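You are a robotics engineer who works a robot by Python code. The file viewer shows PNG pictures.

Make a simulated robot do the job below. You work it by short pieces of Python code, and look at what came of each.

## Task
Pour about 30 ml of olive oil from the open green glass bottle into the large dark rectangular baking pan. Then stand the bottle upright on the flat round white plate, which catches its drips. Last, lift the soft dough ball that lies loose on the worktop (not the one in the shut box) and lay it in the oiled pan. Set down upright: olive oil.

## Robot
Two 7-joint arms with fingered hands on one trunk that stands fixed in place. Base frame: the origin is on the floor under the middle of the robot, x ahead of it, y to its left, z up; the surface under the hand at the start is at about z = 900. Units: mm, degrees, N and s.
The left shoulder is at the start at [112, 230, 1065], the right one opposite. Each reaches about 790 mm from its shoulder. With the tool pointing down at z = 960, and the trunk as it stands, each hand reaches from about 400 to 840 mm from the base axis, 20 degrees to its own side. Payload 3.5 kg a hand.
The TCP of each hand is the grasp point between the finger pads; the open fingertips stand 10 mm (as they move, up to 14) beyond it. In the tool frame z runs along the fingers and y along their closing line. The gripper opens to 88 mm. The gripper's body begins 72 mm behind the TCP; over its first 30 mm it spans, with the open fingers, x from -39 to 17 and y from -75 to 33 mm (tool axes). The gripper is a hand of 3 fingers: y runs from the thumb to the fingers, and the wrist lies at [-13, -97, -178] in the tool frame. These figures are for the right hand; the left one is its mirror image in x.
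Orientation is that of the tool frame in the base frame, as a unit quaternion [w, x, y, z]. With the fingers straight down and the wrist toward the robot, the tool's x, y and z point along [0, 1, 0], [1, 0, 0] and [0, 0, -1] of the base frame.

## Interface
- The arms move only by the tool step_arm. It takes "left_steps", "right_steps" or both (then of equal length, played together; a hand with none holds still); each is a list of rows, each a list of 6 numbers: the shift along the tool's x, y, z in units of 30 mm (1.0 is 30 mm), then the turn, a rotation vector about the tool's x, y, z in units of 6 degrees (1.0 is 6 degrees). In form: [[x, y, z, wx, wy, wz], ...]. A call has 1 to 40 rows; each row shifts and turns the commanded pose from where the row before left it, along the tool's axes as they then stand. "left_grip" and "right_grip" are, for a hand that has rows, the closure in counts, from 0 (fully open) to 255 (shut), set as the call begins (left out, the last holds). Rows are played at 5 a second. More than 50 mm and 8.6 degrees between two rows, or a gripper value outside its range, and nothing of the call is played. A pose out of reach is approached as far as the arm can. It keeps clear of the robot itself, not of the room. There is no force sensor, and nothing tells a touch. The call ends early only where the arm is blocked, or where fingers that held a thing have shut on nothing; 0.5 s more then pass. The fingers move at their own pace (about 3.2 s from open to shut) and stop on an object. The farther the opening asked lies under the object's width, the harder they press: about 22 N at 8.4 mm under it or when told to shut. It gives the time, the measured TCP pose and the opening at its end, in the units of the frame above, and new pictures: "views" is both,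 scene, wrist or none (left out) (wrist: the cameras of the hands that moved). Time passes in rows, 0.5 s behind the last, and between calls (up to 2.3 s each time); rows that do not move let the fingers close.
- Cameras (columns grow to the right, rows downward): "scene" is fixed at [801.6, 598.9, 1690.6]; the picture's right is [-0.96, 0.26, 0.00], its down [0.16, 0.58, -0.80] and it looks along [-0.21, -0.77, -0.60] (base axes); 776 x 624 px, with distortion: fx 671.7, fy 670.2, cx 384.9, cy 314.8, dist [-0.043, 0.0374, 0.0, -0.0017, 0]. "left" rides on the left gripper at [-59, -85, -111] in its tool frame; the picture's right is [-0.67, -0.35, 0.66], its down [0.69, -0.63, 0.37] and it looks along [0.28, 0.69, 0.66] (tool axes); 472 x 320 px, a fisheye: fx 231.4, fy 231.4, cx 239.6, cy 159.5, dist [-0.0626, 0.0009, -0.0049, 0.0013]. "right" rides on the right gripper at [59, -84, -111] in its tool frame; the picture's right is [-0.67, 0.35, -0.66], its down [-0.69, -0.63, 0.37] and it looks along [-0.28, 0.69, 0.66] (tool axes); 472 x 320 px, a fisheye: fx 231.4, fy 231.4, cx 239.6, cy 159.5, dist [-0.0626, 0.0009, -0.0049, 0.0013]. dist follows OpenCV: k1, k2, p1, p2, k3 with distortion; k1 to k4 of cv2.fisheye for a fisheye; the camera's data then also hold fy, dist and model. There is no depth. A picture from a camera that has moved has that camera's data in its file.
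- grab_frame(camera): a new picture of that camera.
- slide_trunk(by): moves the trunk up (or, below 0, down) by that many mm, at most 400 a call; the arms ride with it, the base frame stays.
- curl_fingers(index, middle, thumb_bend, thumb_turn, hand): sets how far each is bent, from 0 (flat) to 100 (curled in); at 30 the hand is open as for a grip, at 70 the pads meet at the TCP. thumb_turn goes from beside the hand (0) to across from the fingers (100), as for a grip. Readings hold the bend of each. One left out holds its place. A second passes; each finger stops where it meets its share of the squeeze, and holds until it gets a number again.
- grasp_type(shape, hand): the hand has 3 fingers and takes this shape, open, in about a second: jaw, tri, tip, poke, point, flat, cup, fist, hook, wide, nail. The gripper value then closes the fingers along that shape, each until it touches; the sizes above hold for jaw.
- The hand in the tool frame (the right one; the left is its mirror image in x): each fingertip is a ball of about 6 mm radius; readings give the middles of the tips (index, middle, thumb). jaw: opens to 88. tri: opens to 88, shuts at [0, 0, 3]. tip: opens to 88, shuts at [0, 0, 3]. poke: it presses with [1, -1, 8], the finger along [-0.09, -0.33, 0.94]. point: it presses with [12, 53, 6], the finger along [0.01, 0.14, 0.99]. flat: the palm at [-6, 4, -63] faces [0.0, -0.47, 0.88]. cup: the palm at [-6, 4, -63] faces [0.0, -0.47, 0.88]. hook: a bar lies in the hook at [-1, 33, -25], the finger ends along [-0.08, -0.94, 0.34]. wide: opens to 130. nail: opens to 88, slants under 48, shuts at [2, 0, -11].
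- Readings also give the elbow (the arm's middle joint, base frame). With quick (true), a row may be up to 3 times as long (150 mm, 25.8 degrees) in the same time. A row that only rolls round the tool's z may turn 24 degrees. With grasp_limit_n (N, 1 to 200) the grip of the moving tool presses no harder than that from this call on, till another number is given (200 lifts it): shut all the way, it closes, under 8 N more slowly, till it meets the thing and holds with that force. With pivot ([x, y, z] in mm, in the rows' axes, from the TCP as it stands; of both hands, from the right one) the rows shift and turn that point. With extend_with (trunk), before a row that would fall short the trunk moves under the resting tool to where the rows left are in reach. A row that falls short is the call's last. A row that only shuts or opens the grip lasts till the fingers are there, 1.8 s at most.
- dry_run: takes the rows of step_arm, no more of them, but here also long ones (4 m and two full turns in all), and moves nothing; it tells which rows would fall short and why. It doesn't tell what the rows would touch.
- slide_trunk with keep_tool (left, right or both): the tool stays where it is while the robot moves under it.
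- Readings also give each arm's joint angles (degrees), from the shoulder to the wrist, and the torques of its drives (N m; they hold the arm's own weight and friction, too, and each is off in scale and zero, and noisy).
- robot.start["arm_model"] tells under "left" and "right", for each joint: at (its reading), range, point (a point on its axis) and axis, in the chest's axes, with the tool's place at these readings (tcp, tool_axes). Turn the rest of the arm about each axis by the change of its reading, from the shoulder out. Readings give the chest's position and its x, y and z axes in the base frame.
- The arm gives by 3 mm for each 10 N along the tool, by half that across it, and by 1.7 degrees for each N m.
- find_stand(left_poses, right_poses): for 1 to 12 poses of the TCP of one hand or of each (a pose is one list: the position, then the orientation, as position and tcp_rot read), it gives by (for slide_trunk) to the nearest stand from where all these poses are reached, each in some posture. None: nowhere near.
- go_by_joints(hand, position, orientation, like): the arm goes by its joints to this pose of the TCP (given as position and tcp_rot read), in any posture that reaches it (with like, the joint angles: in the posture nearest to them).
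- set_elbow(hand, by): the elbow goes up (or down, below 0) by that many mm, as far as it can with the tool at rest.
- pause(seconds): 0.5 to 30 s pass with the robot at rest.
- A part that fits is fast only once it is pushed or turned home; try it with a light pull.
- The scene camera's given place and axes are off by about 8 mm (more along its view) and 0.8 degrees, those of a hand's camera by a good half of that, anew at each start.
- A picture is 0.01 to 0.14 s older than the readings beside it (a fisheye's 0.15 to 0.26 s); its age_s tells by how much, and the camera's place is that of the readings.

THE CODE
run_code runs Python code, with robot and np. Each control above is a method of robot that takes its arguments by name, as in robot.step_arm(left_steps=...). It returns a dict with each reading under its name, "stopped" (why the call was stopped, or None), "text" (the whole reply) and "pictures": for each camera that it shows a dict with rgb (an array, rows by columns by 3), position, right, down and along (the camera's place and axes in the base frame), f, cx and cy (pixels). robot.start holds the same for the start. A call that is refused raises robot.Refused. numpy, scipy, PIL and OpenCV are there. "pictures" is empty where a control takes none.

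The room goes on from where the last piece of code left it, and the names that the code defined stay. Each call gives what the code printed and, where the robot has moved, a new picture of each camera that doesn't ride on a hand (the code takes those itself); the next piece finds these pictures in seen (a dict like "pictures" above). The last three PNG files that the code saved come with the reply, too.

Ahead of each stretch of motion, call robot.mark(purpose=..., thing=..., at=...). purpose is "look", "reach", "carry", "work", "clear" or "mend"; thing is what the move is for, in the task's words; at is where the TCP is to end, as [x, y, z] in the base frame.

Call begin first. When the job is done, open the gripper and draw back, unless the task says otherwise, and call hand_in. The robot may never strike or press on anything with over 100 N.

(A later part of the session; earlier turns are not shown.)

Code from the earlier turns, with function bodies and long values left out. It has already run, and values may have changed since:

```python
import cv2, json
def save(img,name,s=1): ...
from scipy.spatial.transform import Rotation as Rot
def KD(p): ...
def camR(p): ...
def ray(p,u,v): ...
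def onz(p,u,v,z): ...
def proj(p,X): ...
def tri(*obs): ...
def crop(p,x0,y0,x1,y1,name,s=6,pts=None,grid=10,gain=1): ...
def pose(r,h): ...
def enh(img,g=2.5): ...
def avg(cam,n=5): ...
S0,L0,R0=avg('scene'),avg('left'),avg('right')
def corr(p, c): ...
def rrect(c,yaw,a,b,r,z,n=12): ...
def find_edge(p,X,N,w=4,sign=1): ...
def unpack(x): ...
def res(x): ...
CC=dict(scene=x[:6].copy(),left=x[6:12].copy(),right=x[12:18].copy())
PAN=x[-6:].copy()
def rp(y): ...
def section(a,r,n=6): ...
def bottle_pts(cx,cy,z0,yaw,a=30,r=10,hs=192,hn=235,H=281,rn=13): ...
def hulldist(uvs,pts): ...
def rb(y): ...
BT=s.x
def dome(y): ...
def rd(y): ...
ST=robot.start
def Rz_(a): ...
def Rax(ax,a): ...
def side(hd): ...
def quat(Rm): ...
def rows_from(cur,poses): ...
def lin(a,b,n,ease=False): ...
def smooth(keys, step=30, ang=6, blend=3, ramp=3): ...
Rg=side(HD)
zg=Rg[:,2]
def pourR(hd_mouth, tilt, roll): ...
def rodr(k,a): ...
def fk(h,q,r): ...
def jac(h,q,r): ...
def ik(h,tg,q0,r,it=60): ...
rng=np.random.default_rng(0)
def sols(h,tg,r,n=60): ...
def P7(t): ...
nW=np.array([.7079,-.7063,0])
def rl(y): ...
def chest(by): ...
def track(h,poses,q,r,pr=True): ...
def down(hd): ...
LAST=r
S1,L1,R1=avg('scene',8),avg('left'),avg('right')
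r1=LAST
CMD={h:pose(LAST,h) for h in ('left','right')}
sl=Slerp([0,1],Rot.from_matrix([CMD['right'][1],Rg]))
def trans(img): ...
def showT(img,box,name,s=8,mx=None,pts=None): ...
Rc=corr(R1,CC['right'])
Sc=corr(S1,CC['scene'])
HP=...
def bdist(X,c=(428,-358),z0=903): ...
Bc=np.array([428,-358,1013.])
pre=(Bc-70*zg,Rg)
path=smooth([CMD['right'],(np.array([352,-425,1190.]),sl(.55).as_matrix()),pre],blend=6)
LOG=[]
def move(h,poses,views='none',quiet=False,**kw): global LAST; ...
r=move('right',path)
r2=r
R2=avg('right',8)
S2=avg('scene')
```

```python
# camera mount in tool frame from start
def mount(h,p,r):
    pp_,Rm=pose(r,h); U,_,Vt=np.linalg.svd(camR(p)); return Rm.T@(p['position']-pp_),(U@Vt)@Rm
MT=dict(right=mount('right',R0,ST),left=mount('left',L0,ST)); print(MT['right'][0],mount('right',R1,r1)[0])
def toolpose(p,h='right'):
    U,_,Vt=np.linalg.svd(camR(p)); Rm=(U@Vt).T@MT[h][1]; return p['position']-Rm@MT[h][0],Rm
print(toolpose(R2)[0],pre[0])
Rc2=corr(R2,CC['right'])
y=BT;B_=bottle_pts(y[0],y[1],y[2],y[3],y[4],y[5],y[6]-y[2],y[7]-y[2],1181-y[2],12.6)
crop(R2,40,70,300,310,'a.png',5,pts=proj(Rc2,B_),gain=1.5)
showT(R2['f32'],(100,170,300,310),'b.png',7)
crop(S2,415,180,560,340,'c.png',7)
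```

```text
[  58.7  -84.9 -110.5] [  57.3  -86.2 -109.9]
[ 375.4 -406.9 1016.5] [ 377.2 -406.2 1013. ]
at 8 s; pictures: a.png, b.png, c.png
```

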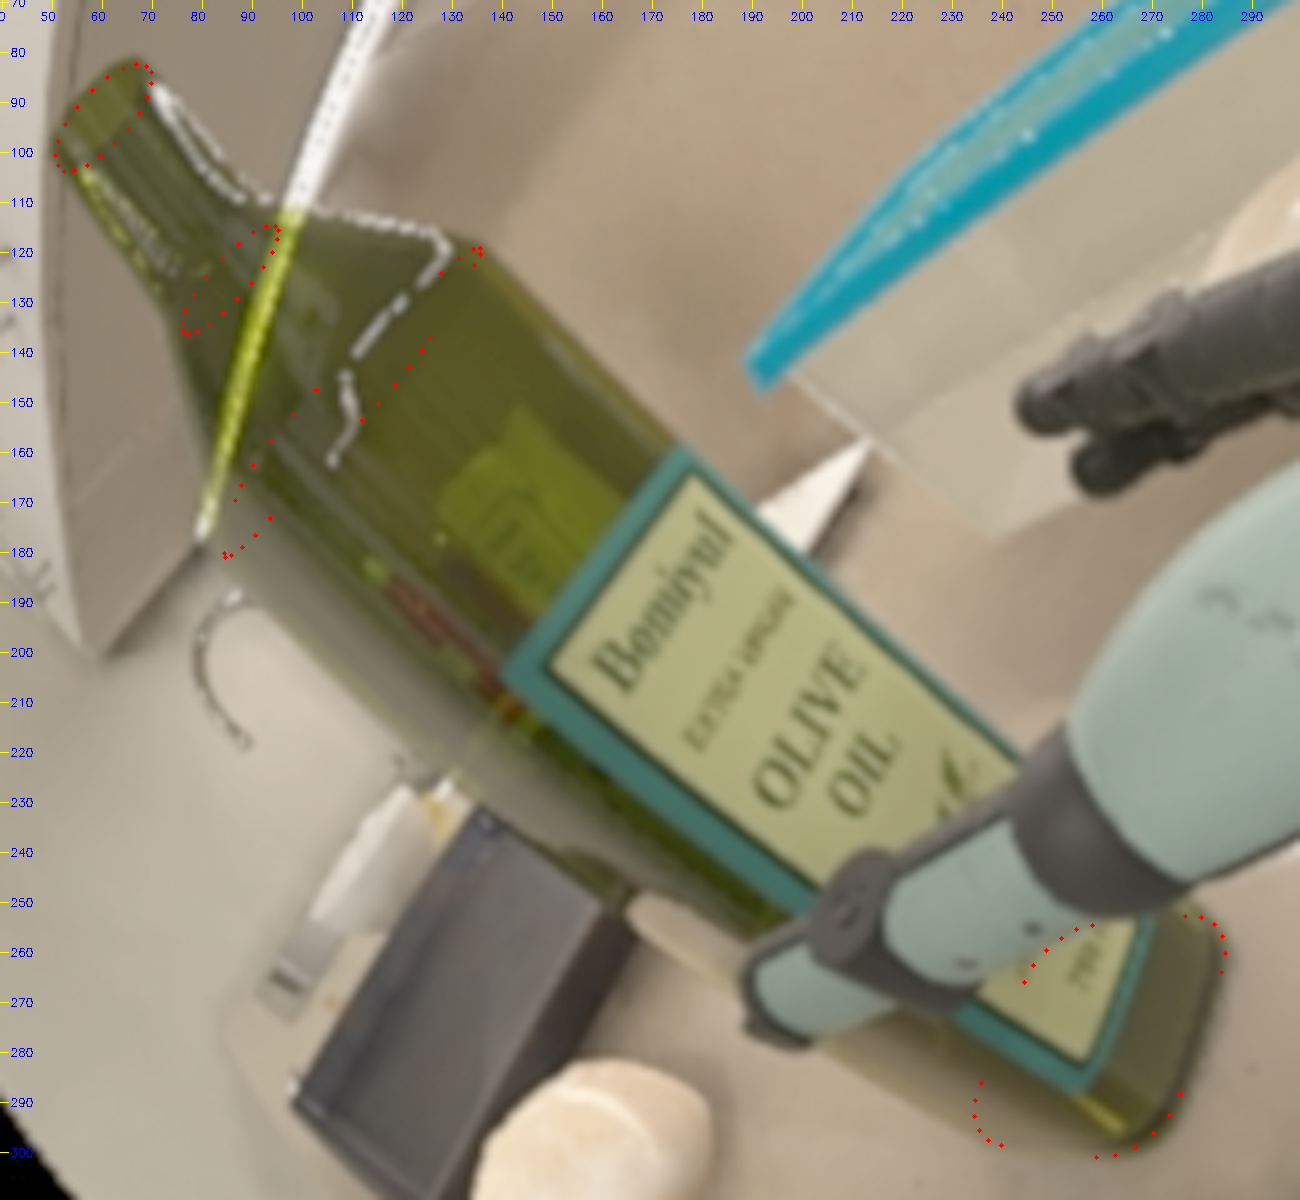

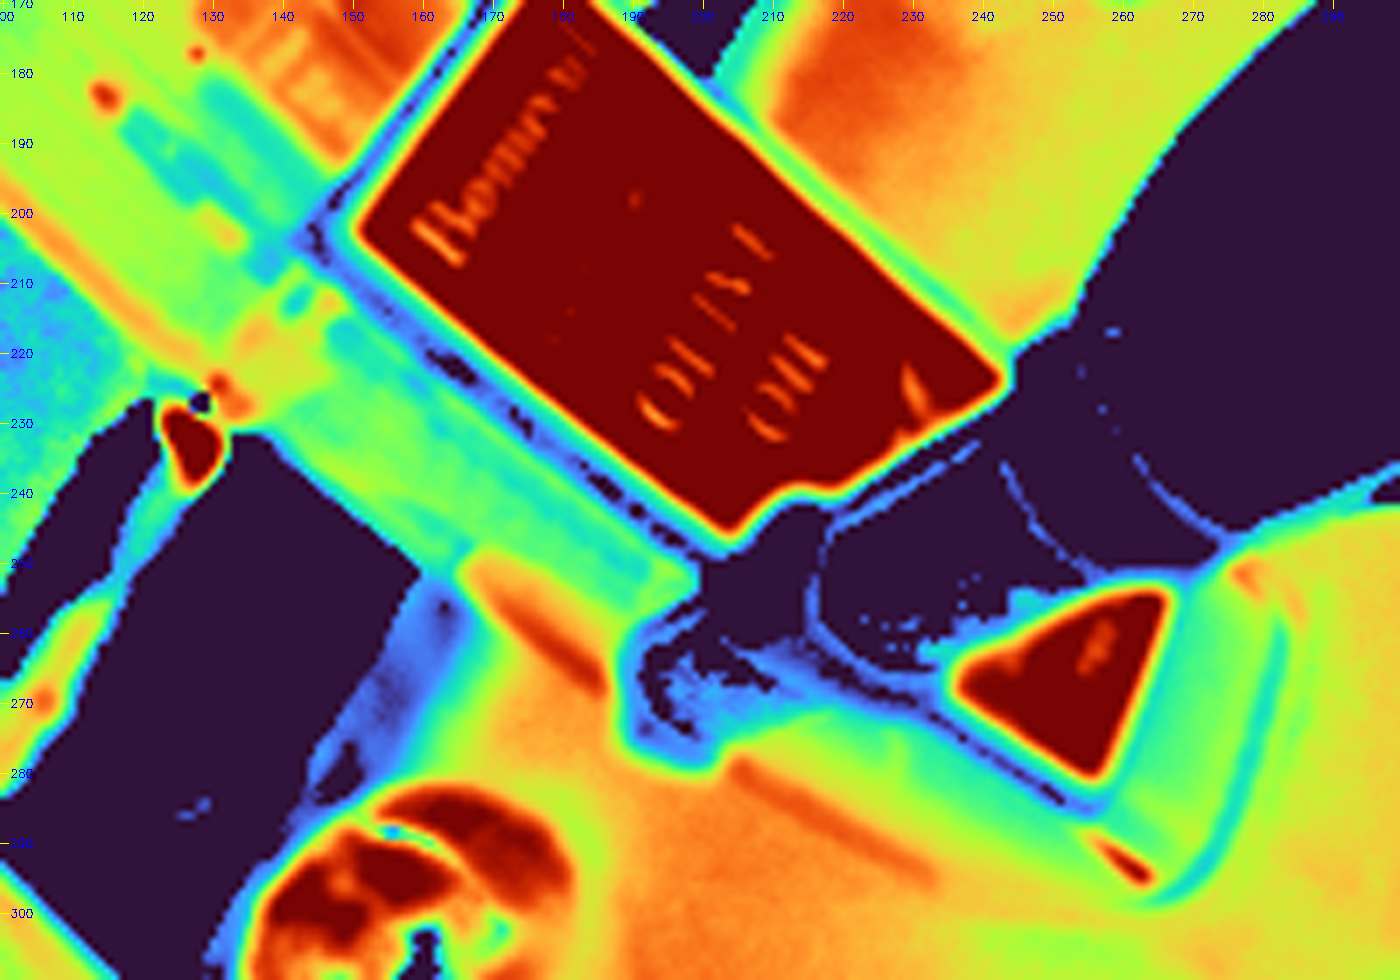

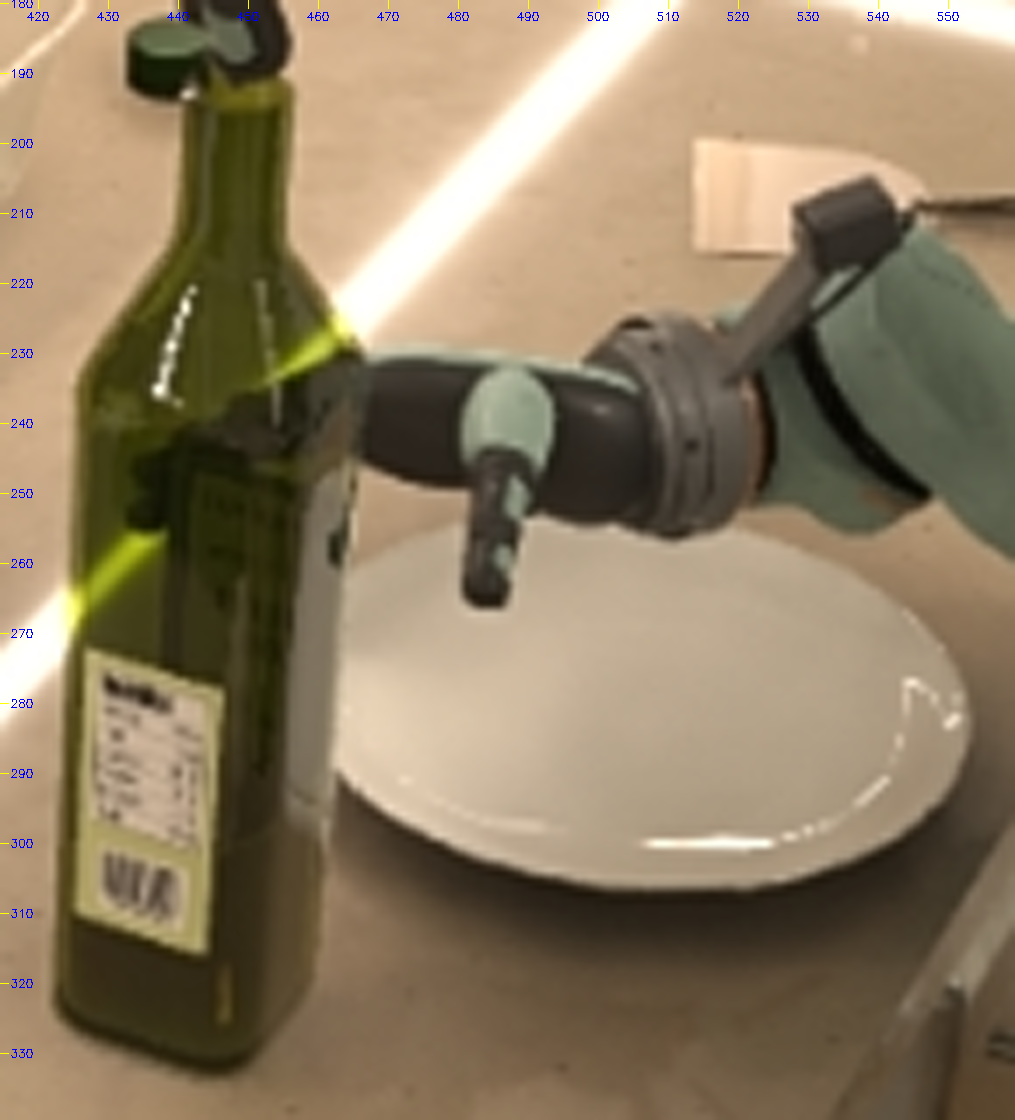

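```python
m=pose(r2,'right'); t_=toolpose(R2)
CMD['right']=((m[0]+t_[0])/2,CMD['right'][1])
Bc=np.array([428.3,-358,1013.]); g=(Bc-2*zg,side(43))
robot.mark(purpose="reach",thing="olive oil bottle",at=[float(v) for v in g[0]])
r=move('right',lin(CMD['right'],g,5,True))
r=move('right',[g],right_grip=255); r3=r; print(r['right_fingertips'],r['right_bend'])
R3=avg('right',8); S3=avg('scene',8)
crop(R3,0,0,400,320,'a.png',3.5 and 4,pts=proj(corr(R3,CC['right']),B_),gain=1.5,grid=20)
crop(S3,400,180,520,340,'b.png',7,gain=1.4)
showT(R3['f32'],(60,60,340,320),'c.png',4)
```

```text
t 9.6 stop None pos [ 428.2 -359.5 1012.9] err [ 1.4 -0.1 -0.1] [-0.1 -0.1 -0. ] w 87.5
  q [-12.9, 10.3, 22.3, 113.2, 89.7, -33.3, 35.9] tq [2.37, 4.43, 2.08, 5.29, 0.15, 0.2, -0.03] elbow [-36.5, -305.1, 965.3] chest [-15.4, -1.4, 1256.5]
t 11.5 stop None pos [ 427.8 -359.5 1013.2] err [ 1.  -0.1  0.2] [-0.1 -0.1 -0. ] w 58.2
  q [-12.9, 10.3, 22.4, 113.2, 89.7, -33.4, 35.9] tq [2.9, 4.27, 2.01, 4.75, 0.27, 0.31, -0.07] elbow [-36.5, -305.1, 965.3] chest [-15.6, -1.2, 1256.6]
[[5.4, 32.7, 3.0], [-8.4, 32.0, 3.2], [0.0, -36.9, 2.6]] [46.0, 45.0, 43.0, 99.0]
at 12 s; pictures: scene, a.png, b.png, c.png
```

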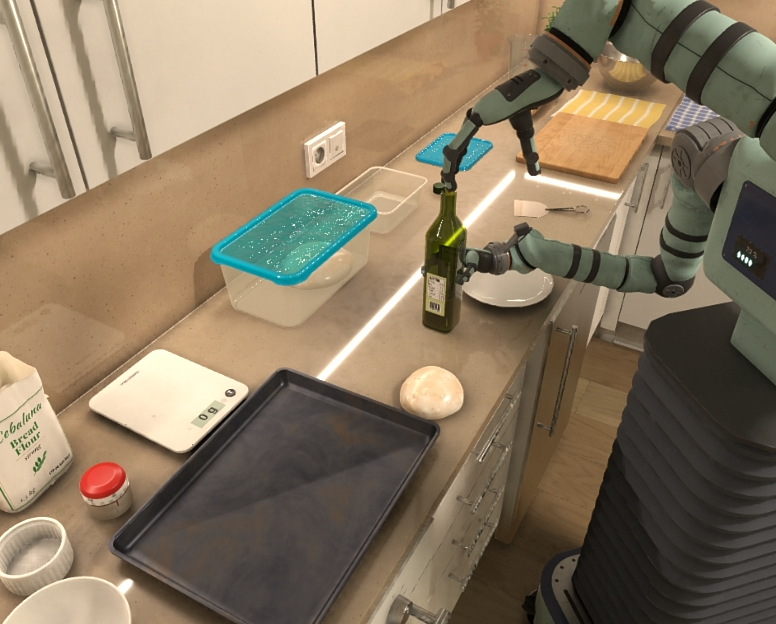

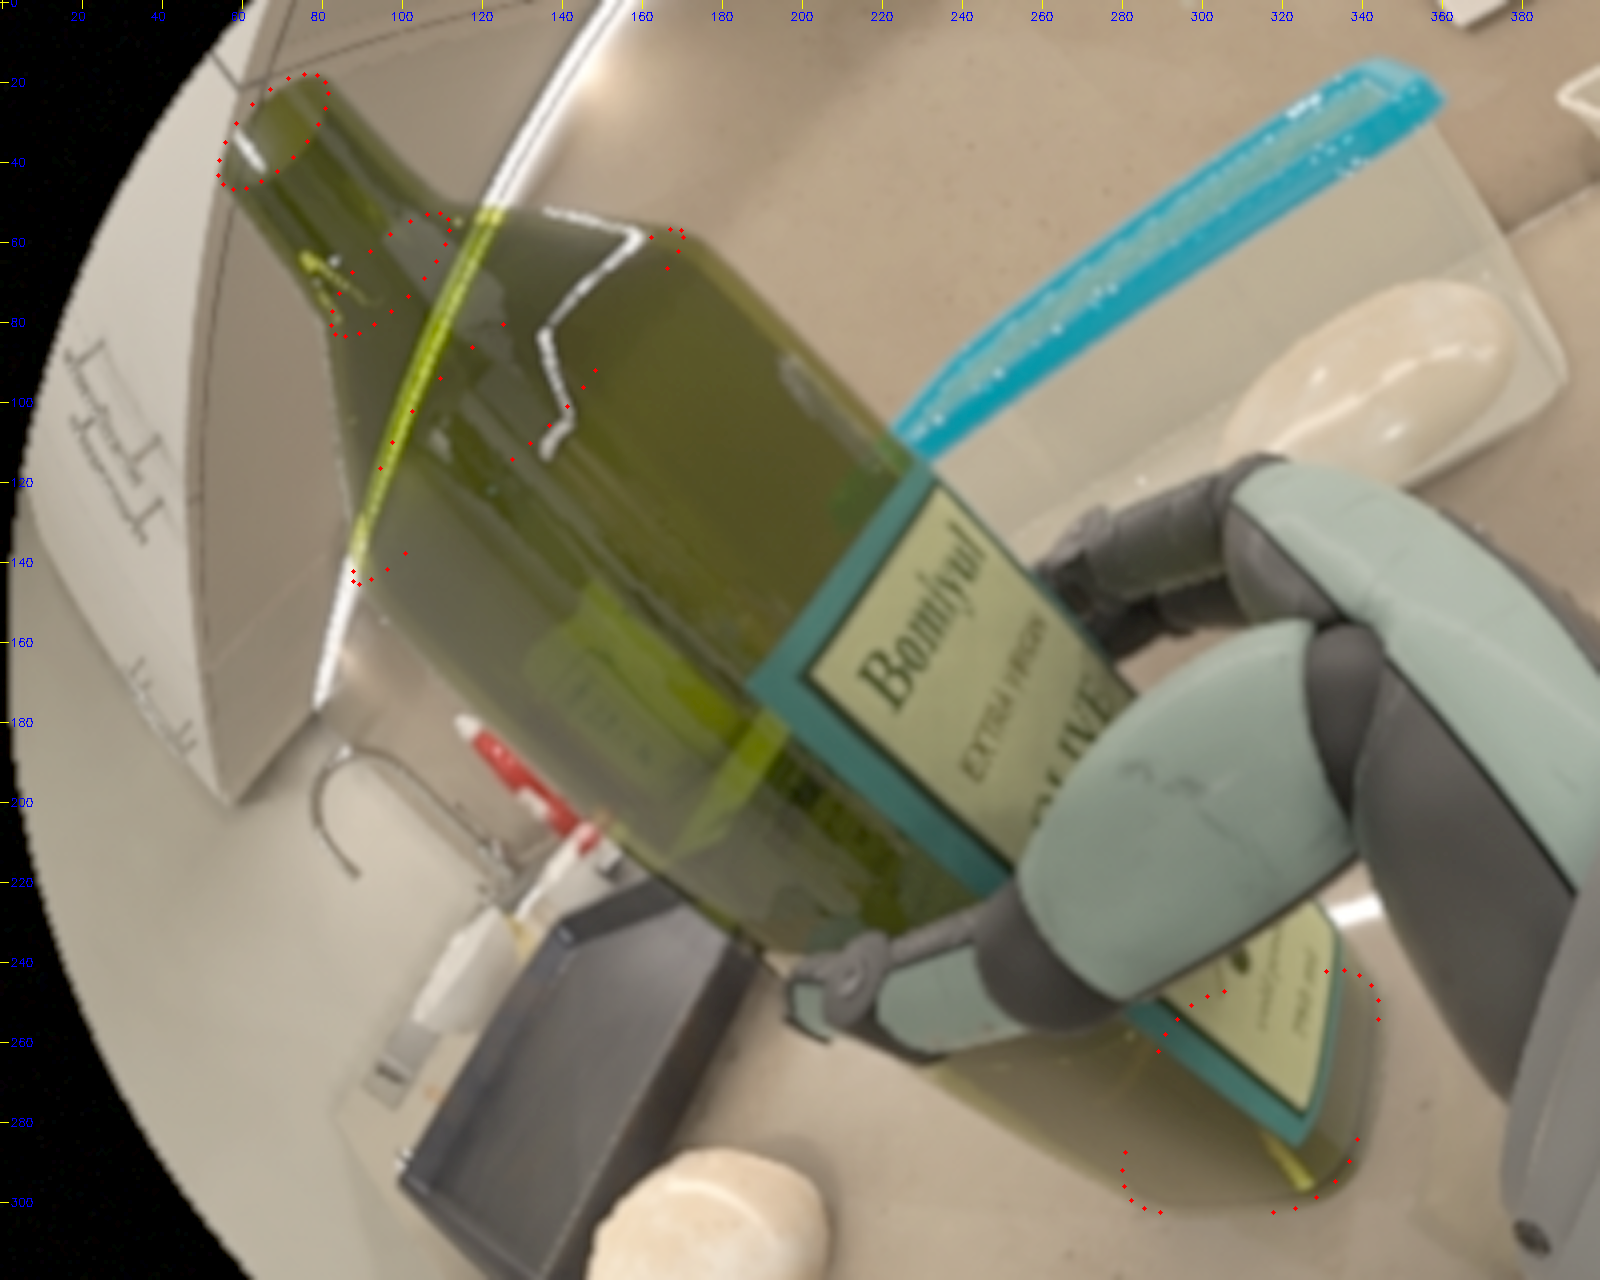

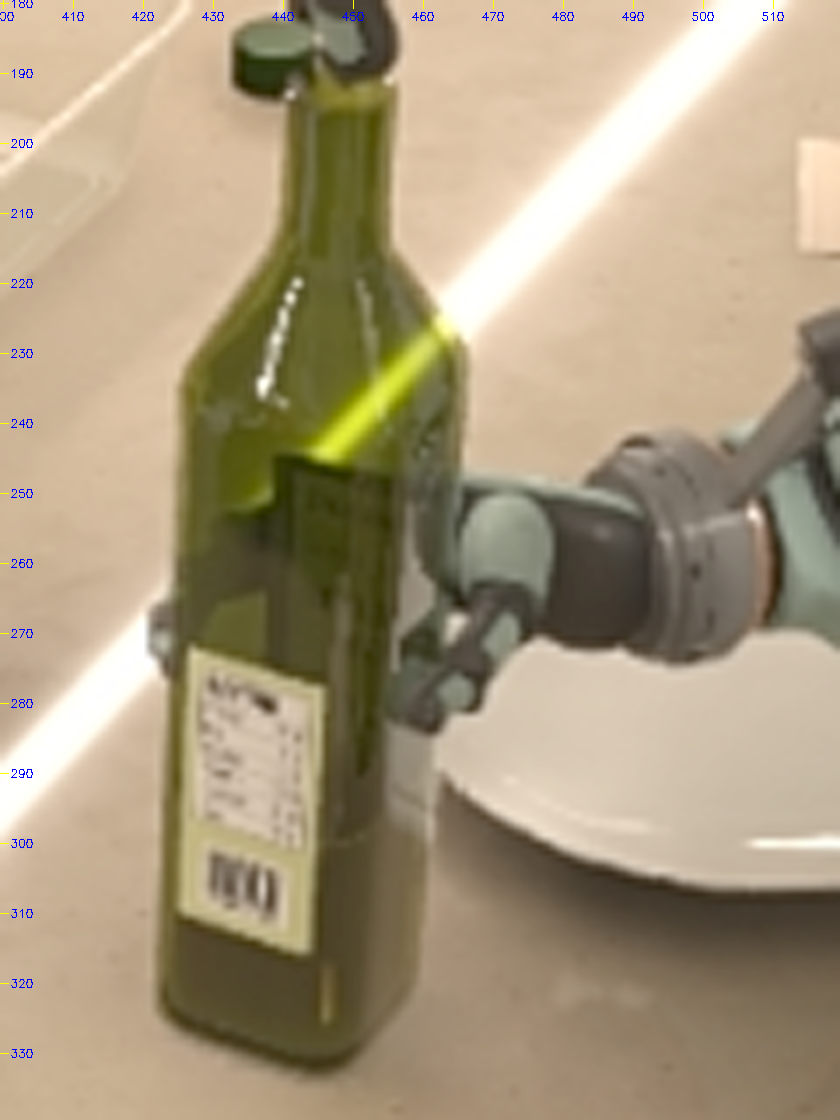

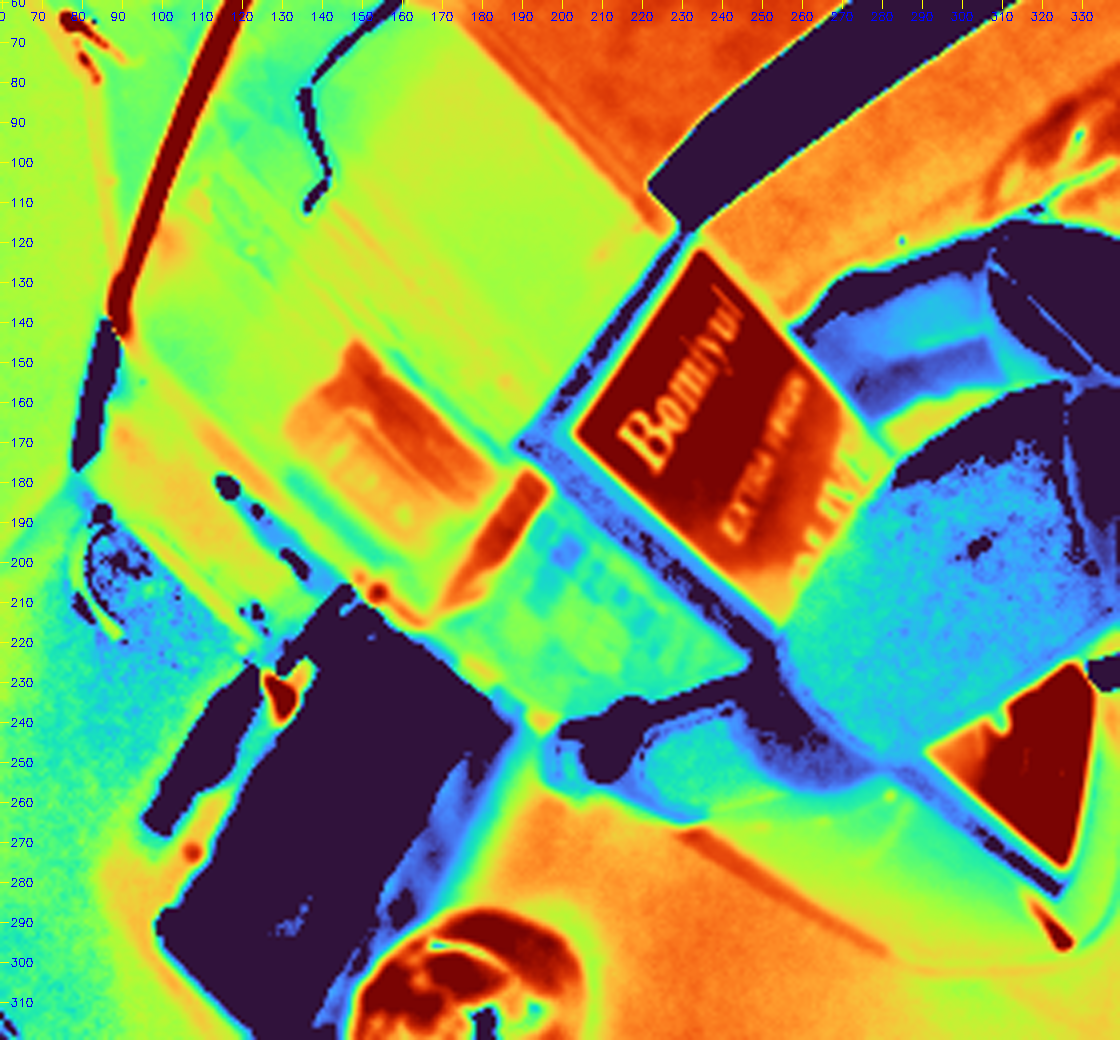

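```python
Rc3=corr(R3,CC['right']); Sc3=corr(S3,CC['scene'])
def local(img,box,name,s=10,k=5,pts=None,sig=6):
    x0,y0,x1,y1=box; f=np.asarray(img,np.float32); b=cv2.medianBlur(f.round().clip(0,255).astype(np.uint8),2*sig+1).astype(np.float32)
    crop(np.clip(128+(f-b)*k*2,0,255).astype(np.uint8),*box,name,s,pts=pts)
ring=lambda hh:np.c_[section(27.5,13)@Rz_(43)[:2,:2].T+[428.5,-358],np.full(24,903.5+hh)]
local(R3['f32'],(215,235,345,310),'a.png',10,pts=np.vstack([proj(Rc3,ring(h_)) for h_ in (77,)]))
local(S3['f32'],(415,265,475,340),'b.png',12,k=3,pts=proj(Sc3,ring(77)))
# volume model
def cavity(w=2.7,base=5,a=30.3,rc=15,hs=201,hn=236,H=277.5,rn=12.6,d=1.):
    gx=np.arange(-30,30.01,d); X,Y=np.meshgrid(gx,gx); out=[]
    for h in np.arange(base+d/2,H,d):
        aa=np.interp(h,[hs,hn],[a,rn])-w; rr=np.interp(h,[hs,hn],[rc,rn])-w
        Xj=X+rng.uniform(-d/2,d/2,X.shape); Yj=Y+rng.uniform(-d/2,d/2,X.shape)
        m=np.hypot(np.maximum(abs(Xj)-(aa-rr),0),np.maximum(abs(Yj)-(aa-rr),0))<=rr
        out.append(np.c_[Xj[m],Yj[m],h+rng.uniform(-d/2,d/2,m.sum())])
    return np.vstack(out)
CV=cavity(); print('cap',len(CV)/1000,'V0',(CV[:,2]<77).sum()/1000)
def Vhold(t,roll,head=0):
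    n=np.array([np.sin(np.radians(t))*np.cos(np.radians(roll)),np.sin(np.radians(t))*np.sin(np.radians(roll)),np.cos(np.radians(t))])
    return (CV@n<277.5*n[2]-9.9*np.sin(np.radians(t))+head).sum()/1000
for t in range(82,94): print(t,Vhold(t,0),Vhold(t,45),Vhold(t,45,2))
print('box',onz(Sc3,288,327,903),onz(Sc3,233,307,903),onz(Sc3,366,264,903))
```

```text
cap 633.508 V0 210.04
82 466.568 473.341 496.022
83 432.88 443.254 467.979
84 398.17 409.555 436.189
85 363.342 372.426 400.862
86 328.51 332.468 362.202
87 293.759 290.916 321.105
88 259.289 249.17 279.066
89 224.86 208.597 237.267
90 190.609 170.543 197.28
91 156.233 136.52 160.546
92 122.055 106.591 127.88
93 88.616 80.69 99.415
box [ 714.7 -425.9  903. ] [ 810.5 -521.1  903. ] [ 516.4 -600.   903. ]
at 12 s; pictures: a.png, b.png
```

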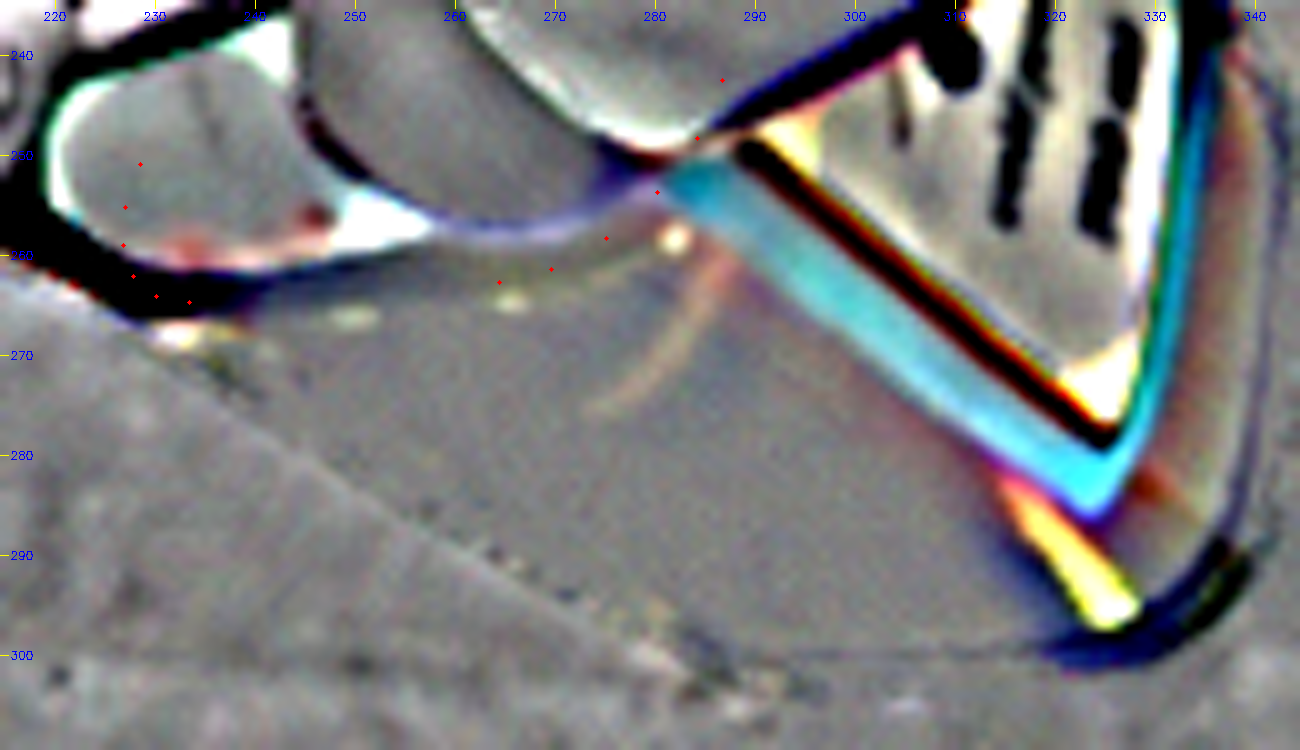

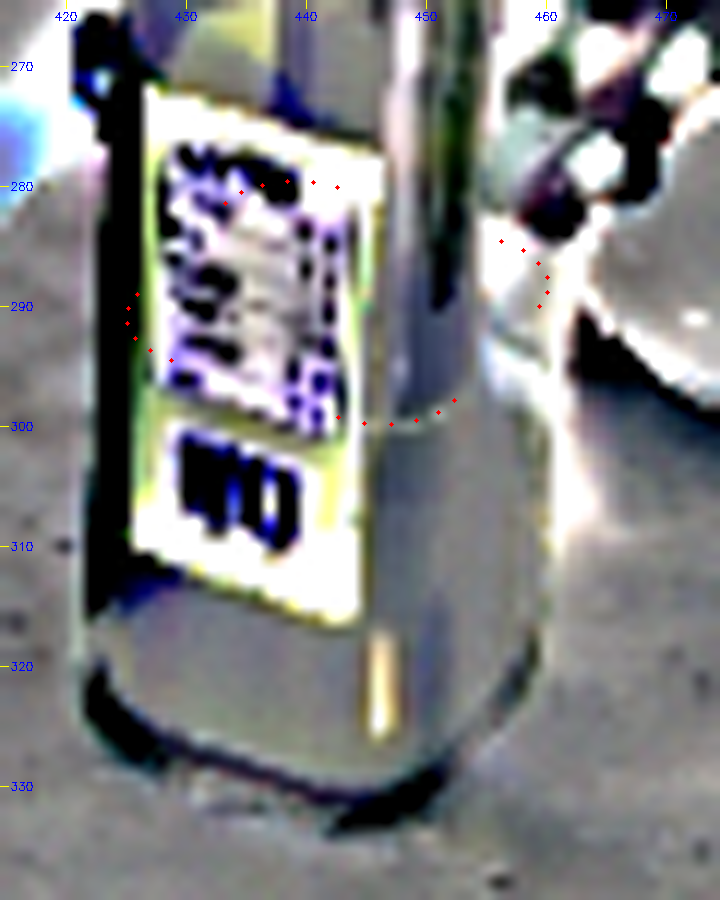

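```python
pg,Rg3=pose(r3,'right'); pg=(pg+toolpose(R3)[0])/2; Rg3=g[1]
# bottle frame in tool frame
BH=(Rg3.T@(np.array([428.8,-358.2,903.5])-pg),Rg3.T@Rz_(43)); print(BH)
def dense_bottle():
    o=[]
    for h in list(np.arange(0,201,20))+[218,236,257,277.5]:
        s=section(np.interp(h,[201,236],[30.3,12.6]),np.interp(h,[201,236],[15,12.6])); o.append(np.c_[s,np.full(len(s),h)])
    return np.vstack(o)
BP=dense_bottle()
def ground(X):
    z=np.full(len(X),903.); q=(X[:,:2]-PAN[:2])@Rz_(PAN[2])[:2,:2]
    z[(abs(q[:,0])<215)&(abs(q[:,1])<165)]=934; z[(abs(q[:,0])<175)&(abs(q[:,1])<125)]=906
    z[np.hypot(X[:,0]-511,X[:,1]+172)<70]=948; z[np.hypot(X[:,0]-263,X[:,1]+440)<110]=922; return z
def clear(t): X=t[0]+(BH[0]+BP@BH[1].T)@t[1].T; return round((X[:,2]-ground(X)).min())
HM=88; ROLL=45; TP=np.array([729,-192,1005.])
def pp_(t,dz=0): return (TP+[0,0,dz],pourR(HM,t,ROLL))
keys=[CMD['right'],(g[0]+[5,3,50],g[1]),(np.array([570,-290,1080.]),pourR(HM,22,ROLL)),(np.array([700,-208,1050.]),pourR(HM,58,ROLL)),pp_(80,8)]
carry=smooth(keys,step=24,ang=4.5,blend=3,ramp=4); print(len(carry),[clear(t) for t in carry],clear(pp_(91)))
print(robot.dry_run(right_steps=rows_from(CMD['right'],carry+[pp_(95)]))['text'])
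o=track('right',carry[::2]+[pp_(92)],LAST['right_joint angles'],LAST)
```

```text
(array([-109.3,   -0.4,    1.3]), array([[ 0.,  0.,  1.],
       [ 0., -1.,  0.],
       [ 1., -0.,  0.]]))
25 [6, 18, 32, 45, 51, 53, 54, 56, 58, 59, 59, 57, 55, 54, 54, 54, 55, 47, 38, 32, 30, 28, 27, 27, 26] 34
every row is in reach
right fingertips at the last pose, as now bent (base frame): [[755.0, -186.0, 1025.0], [754.0, -200.0, 1026.0], [705.0, -194.0, 976.0]]
True [-12.  11.  22. 113.  88. -33.  38.] [ -34. -306.  965.] [ 231. -410. 1006.]
True [-11.  12.  22. 117.  80. -35.  49.] [ -27. -314.  966.] [ 237. -407. 1032.]
True [ -5.  12.  22. 118.  68. -39.  57.] [   6. -312.  962.] [ 264. -394. 1058.]
True [  2.  10.  20. 115.  58. -41.  58.] [  50. -303.  961.] [ 306. -375. 1070.]
True [ 10.   9.  18. 110.  50. -42.  56.] [  92. -293.  966.] [ 347. -354. 1082.]
True [ 16.   8.  16. 104.  43. -42.  52.] [ 126. -284.  974.] [ 385. -333. 1090.]
True [ 22.   7.  14.  98.  35. -40.  48.] [ 153. -276.  984.] [ 417. -310. 1092.]
True [ 27.   6.  11.  91.  28. -37.  43.] [ 179. -266.  996.] [ 449. -287. 1092.]
True [ 33.   6.  10.  82.  19. -33.  39.] [ 205. -255. 1011.] [ 481. -262. 1092.]
True [ 37.   5.   9.  74.  11. -29.  36.] [ 225. -246. 1026.] [ 505. -240. 1089.]
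True [ 40.   4.   8.  68.   4. -26.  33.] [ 236. -239. 1035.] [ 519. -225. 1080.]
True [ 42.   3.   8.  63.  -4. -23.  30.] [ 244. -231. 1042.] [ 530. -213. 1071.]
True [ 44.   3.   8.  60.  -8. -21.  30.] [ 248. -227. 1046.] [ 534. -208. 1067.]
True [ 44.   1.   8.  59. -18. -21.  26.] [ 248. -220. 1047.] [ 534. -196. 1063.]
at 12 s; pictures: scene
```

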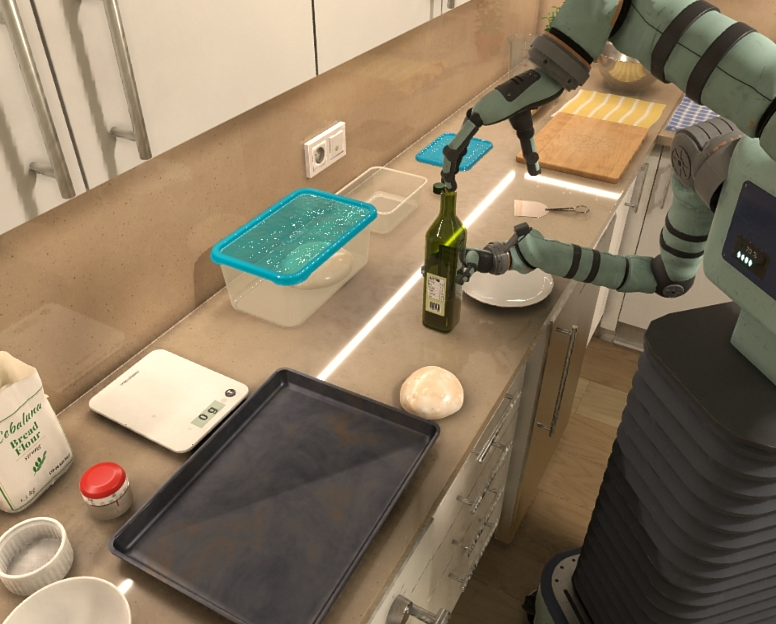

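```python
keys[-1]=pp_(80,14)
carry=smooth(keys,step=24,ang=4.5,blend=3,ramp=4)
robot.mark(purpose="carry",thing="olive oil bottle",at=[float(v) for v in carry[-1][0]])
r=move('right',carry); r4=r; print(r['right_fingertips'])
R4=avg('right',4); S4=avg('scene',4); L4=avg('left',2)
def bworld(t,X): return t[0]+(BH[0]+X@BH[1].T)@t[1].T
B4=bottle_pts(0,0,0,0,30.3,15,201,236,277.5,12.6)
crop(R4,0,0,400,320,'a.png',4,pts=proj(Rc3,bworld((pg,Rg3),B4)),gain=1.5,grid=20)
crop(S4,200,240,440,480,'b.png',5,gain=1.4)
save(L4['rgb'],'c.png',2)
```

```text
t 17.5 stop None pos [ 728.3 -193.4 1018.5] err [-0.7 -1.4 -0.5] [-0.1  0.1  0.1] w 56.8
  q [42.1, 9.4, -3.4, 64.4, -11.3, -26.6, 47.8] tq [17.88, 3.16, 1.87, 8.28, -0.26, 1.24, 0.03] elbow [252.8, -259.1, 1046.4] chest [-11.9, -0.9, 1255.5]
[[4.9, 31.4, 2.9], [-9.0, 31.8, 3.2], [-0.2, -37.9, 2.8]]
at 17 s; pictures: scene, a.png, b.png, c.png
```

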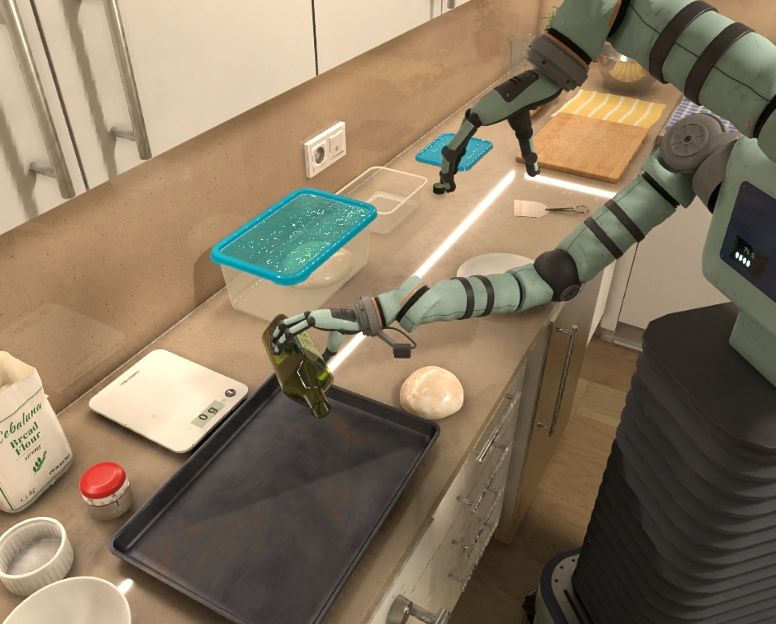

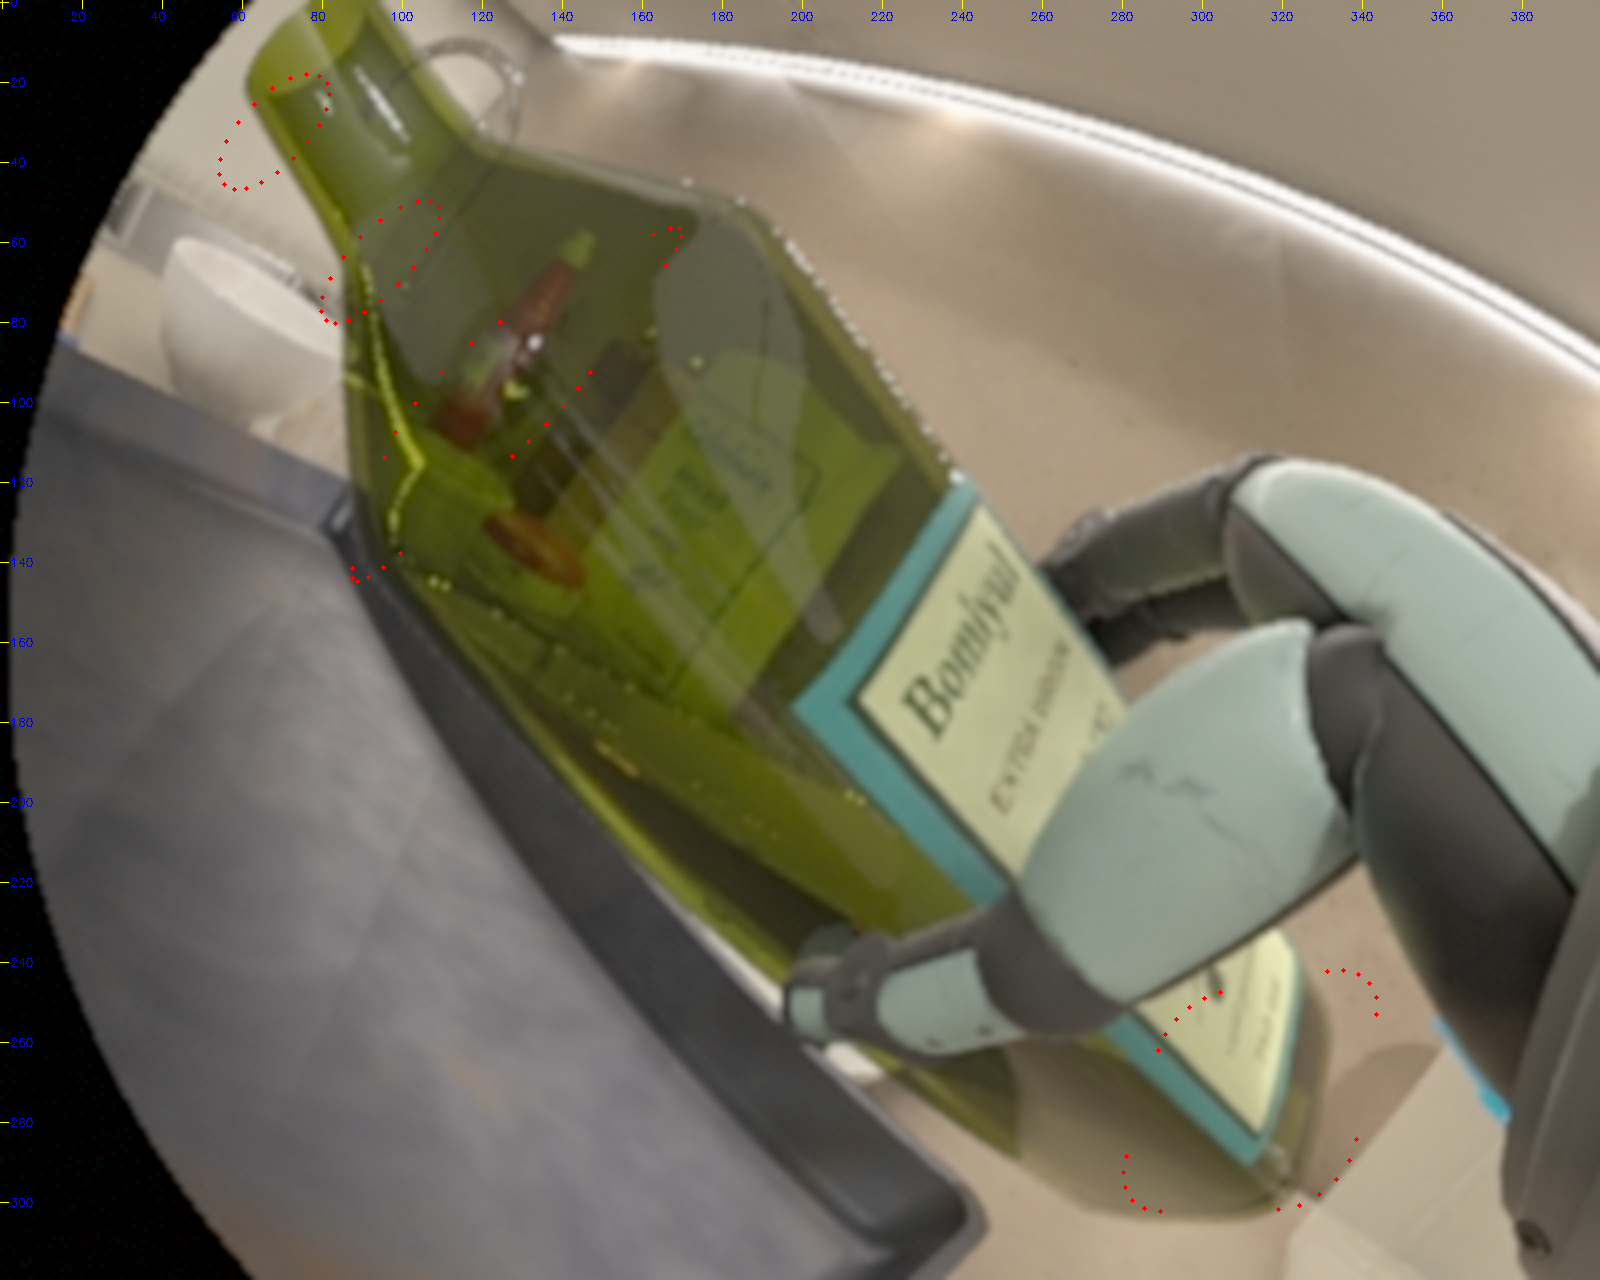

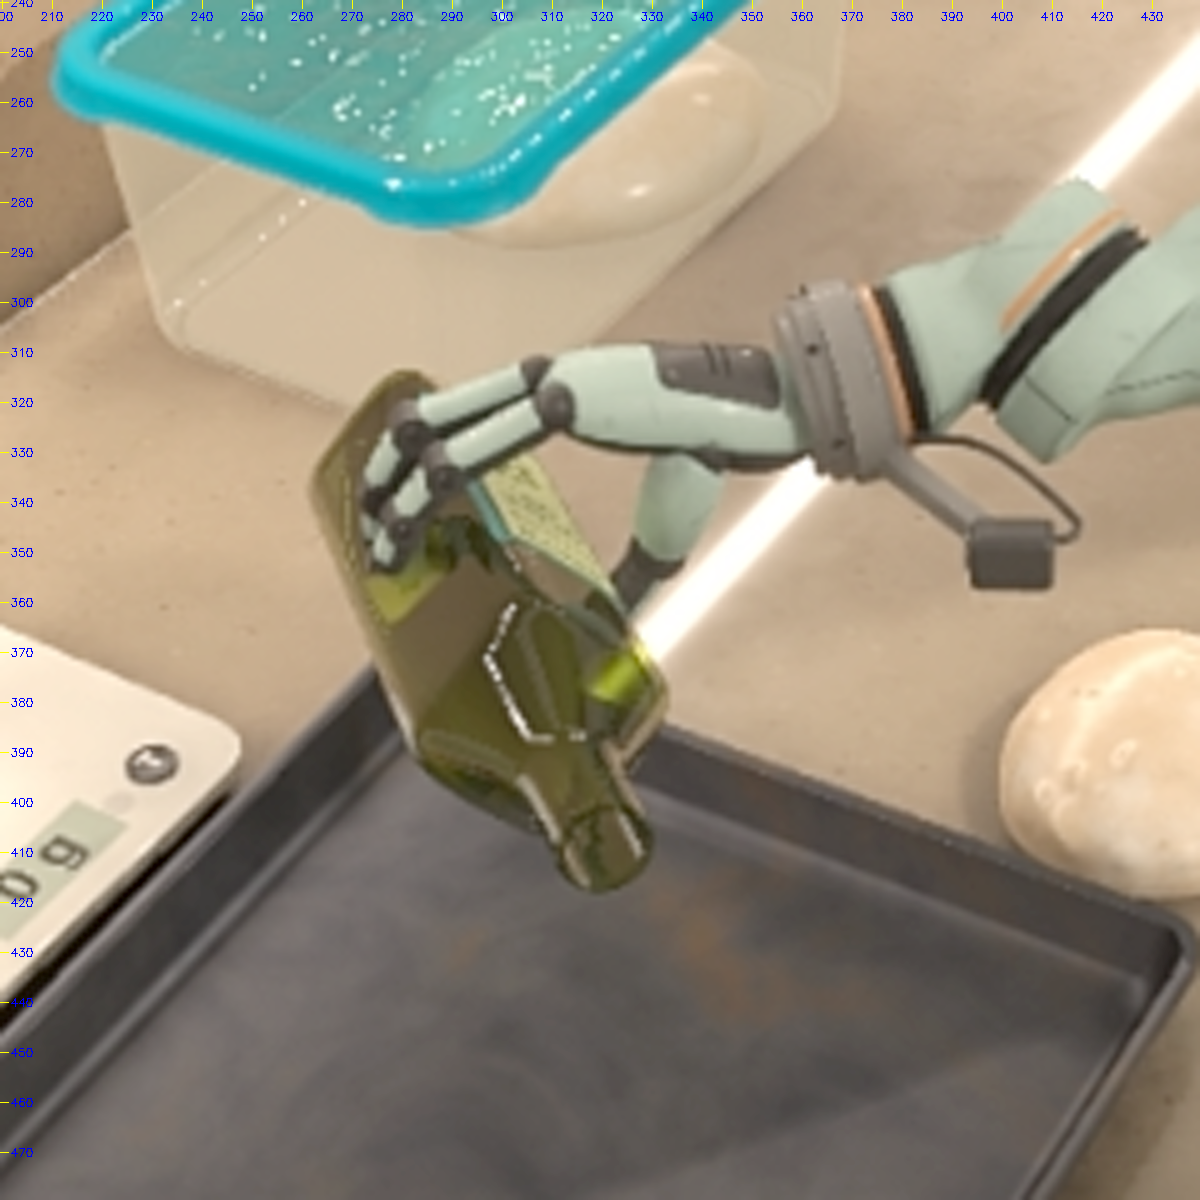

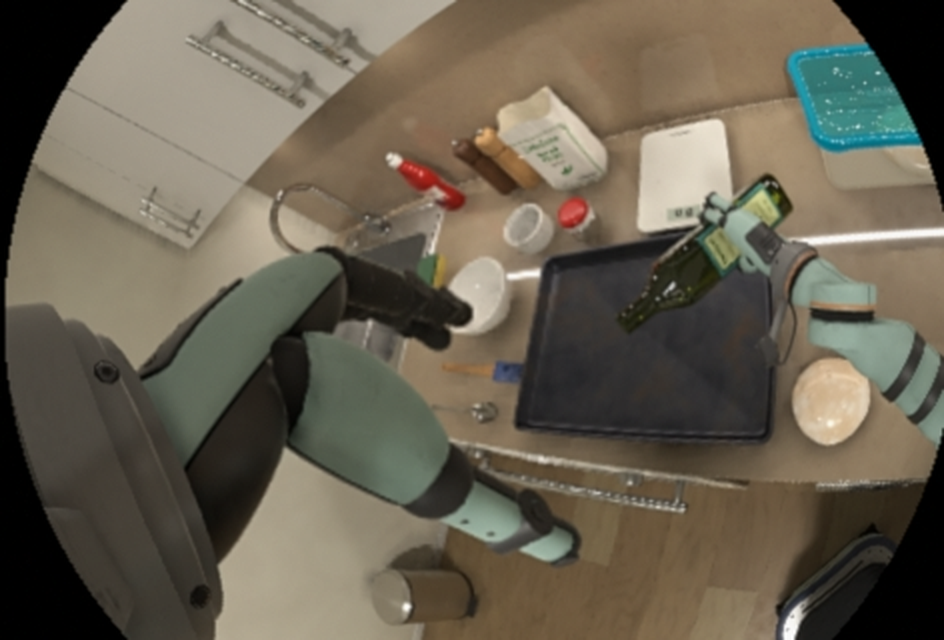

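```python
R5=avg('right',4); S5=avg('scene',4); L5=avg('left',4)
print(np.abs(R5['f32']-R4['f32']).mean(),R5['age_s'])
crop(np.clip(128+4*(R5['f32']-R4['f32']),0,255).astype(np.uint8),0,0,400,320,'a.png',2,grid=20)
crop(R3,170,100,350,300,'b.png',6,gain=1.3)
crop(R5,170,100,350,300,'c.png',6,gain=1.3)
```

```text
1.2025672 0.209
at 17 s; pictures: a.png, b.png, c.png
```

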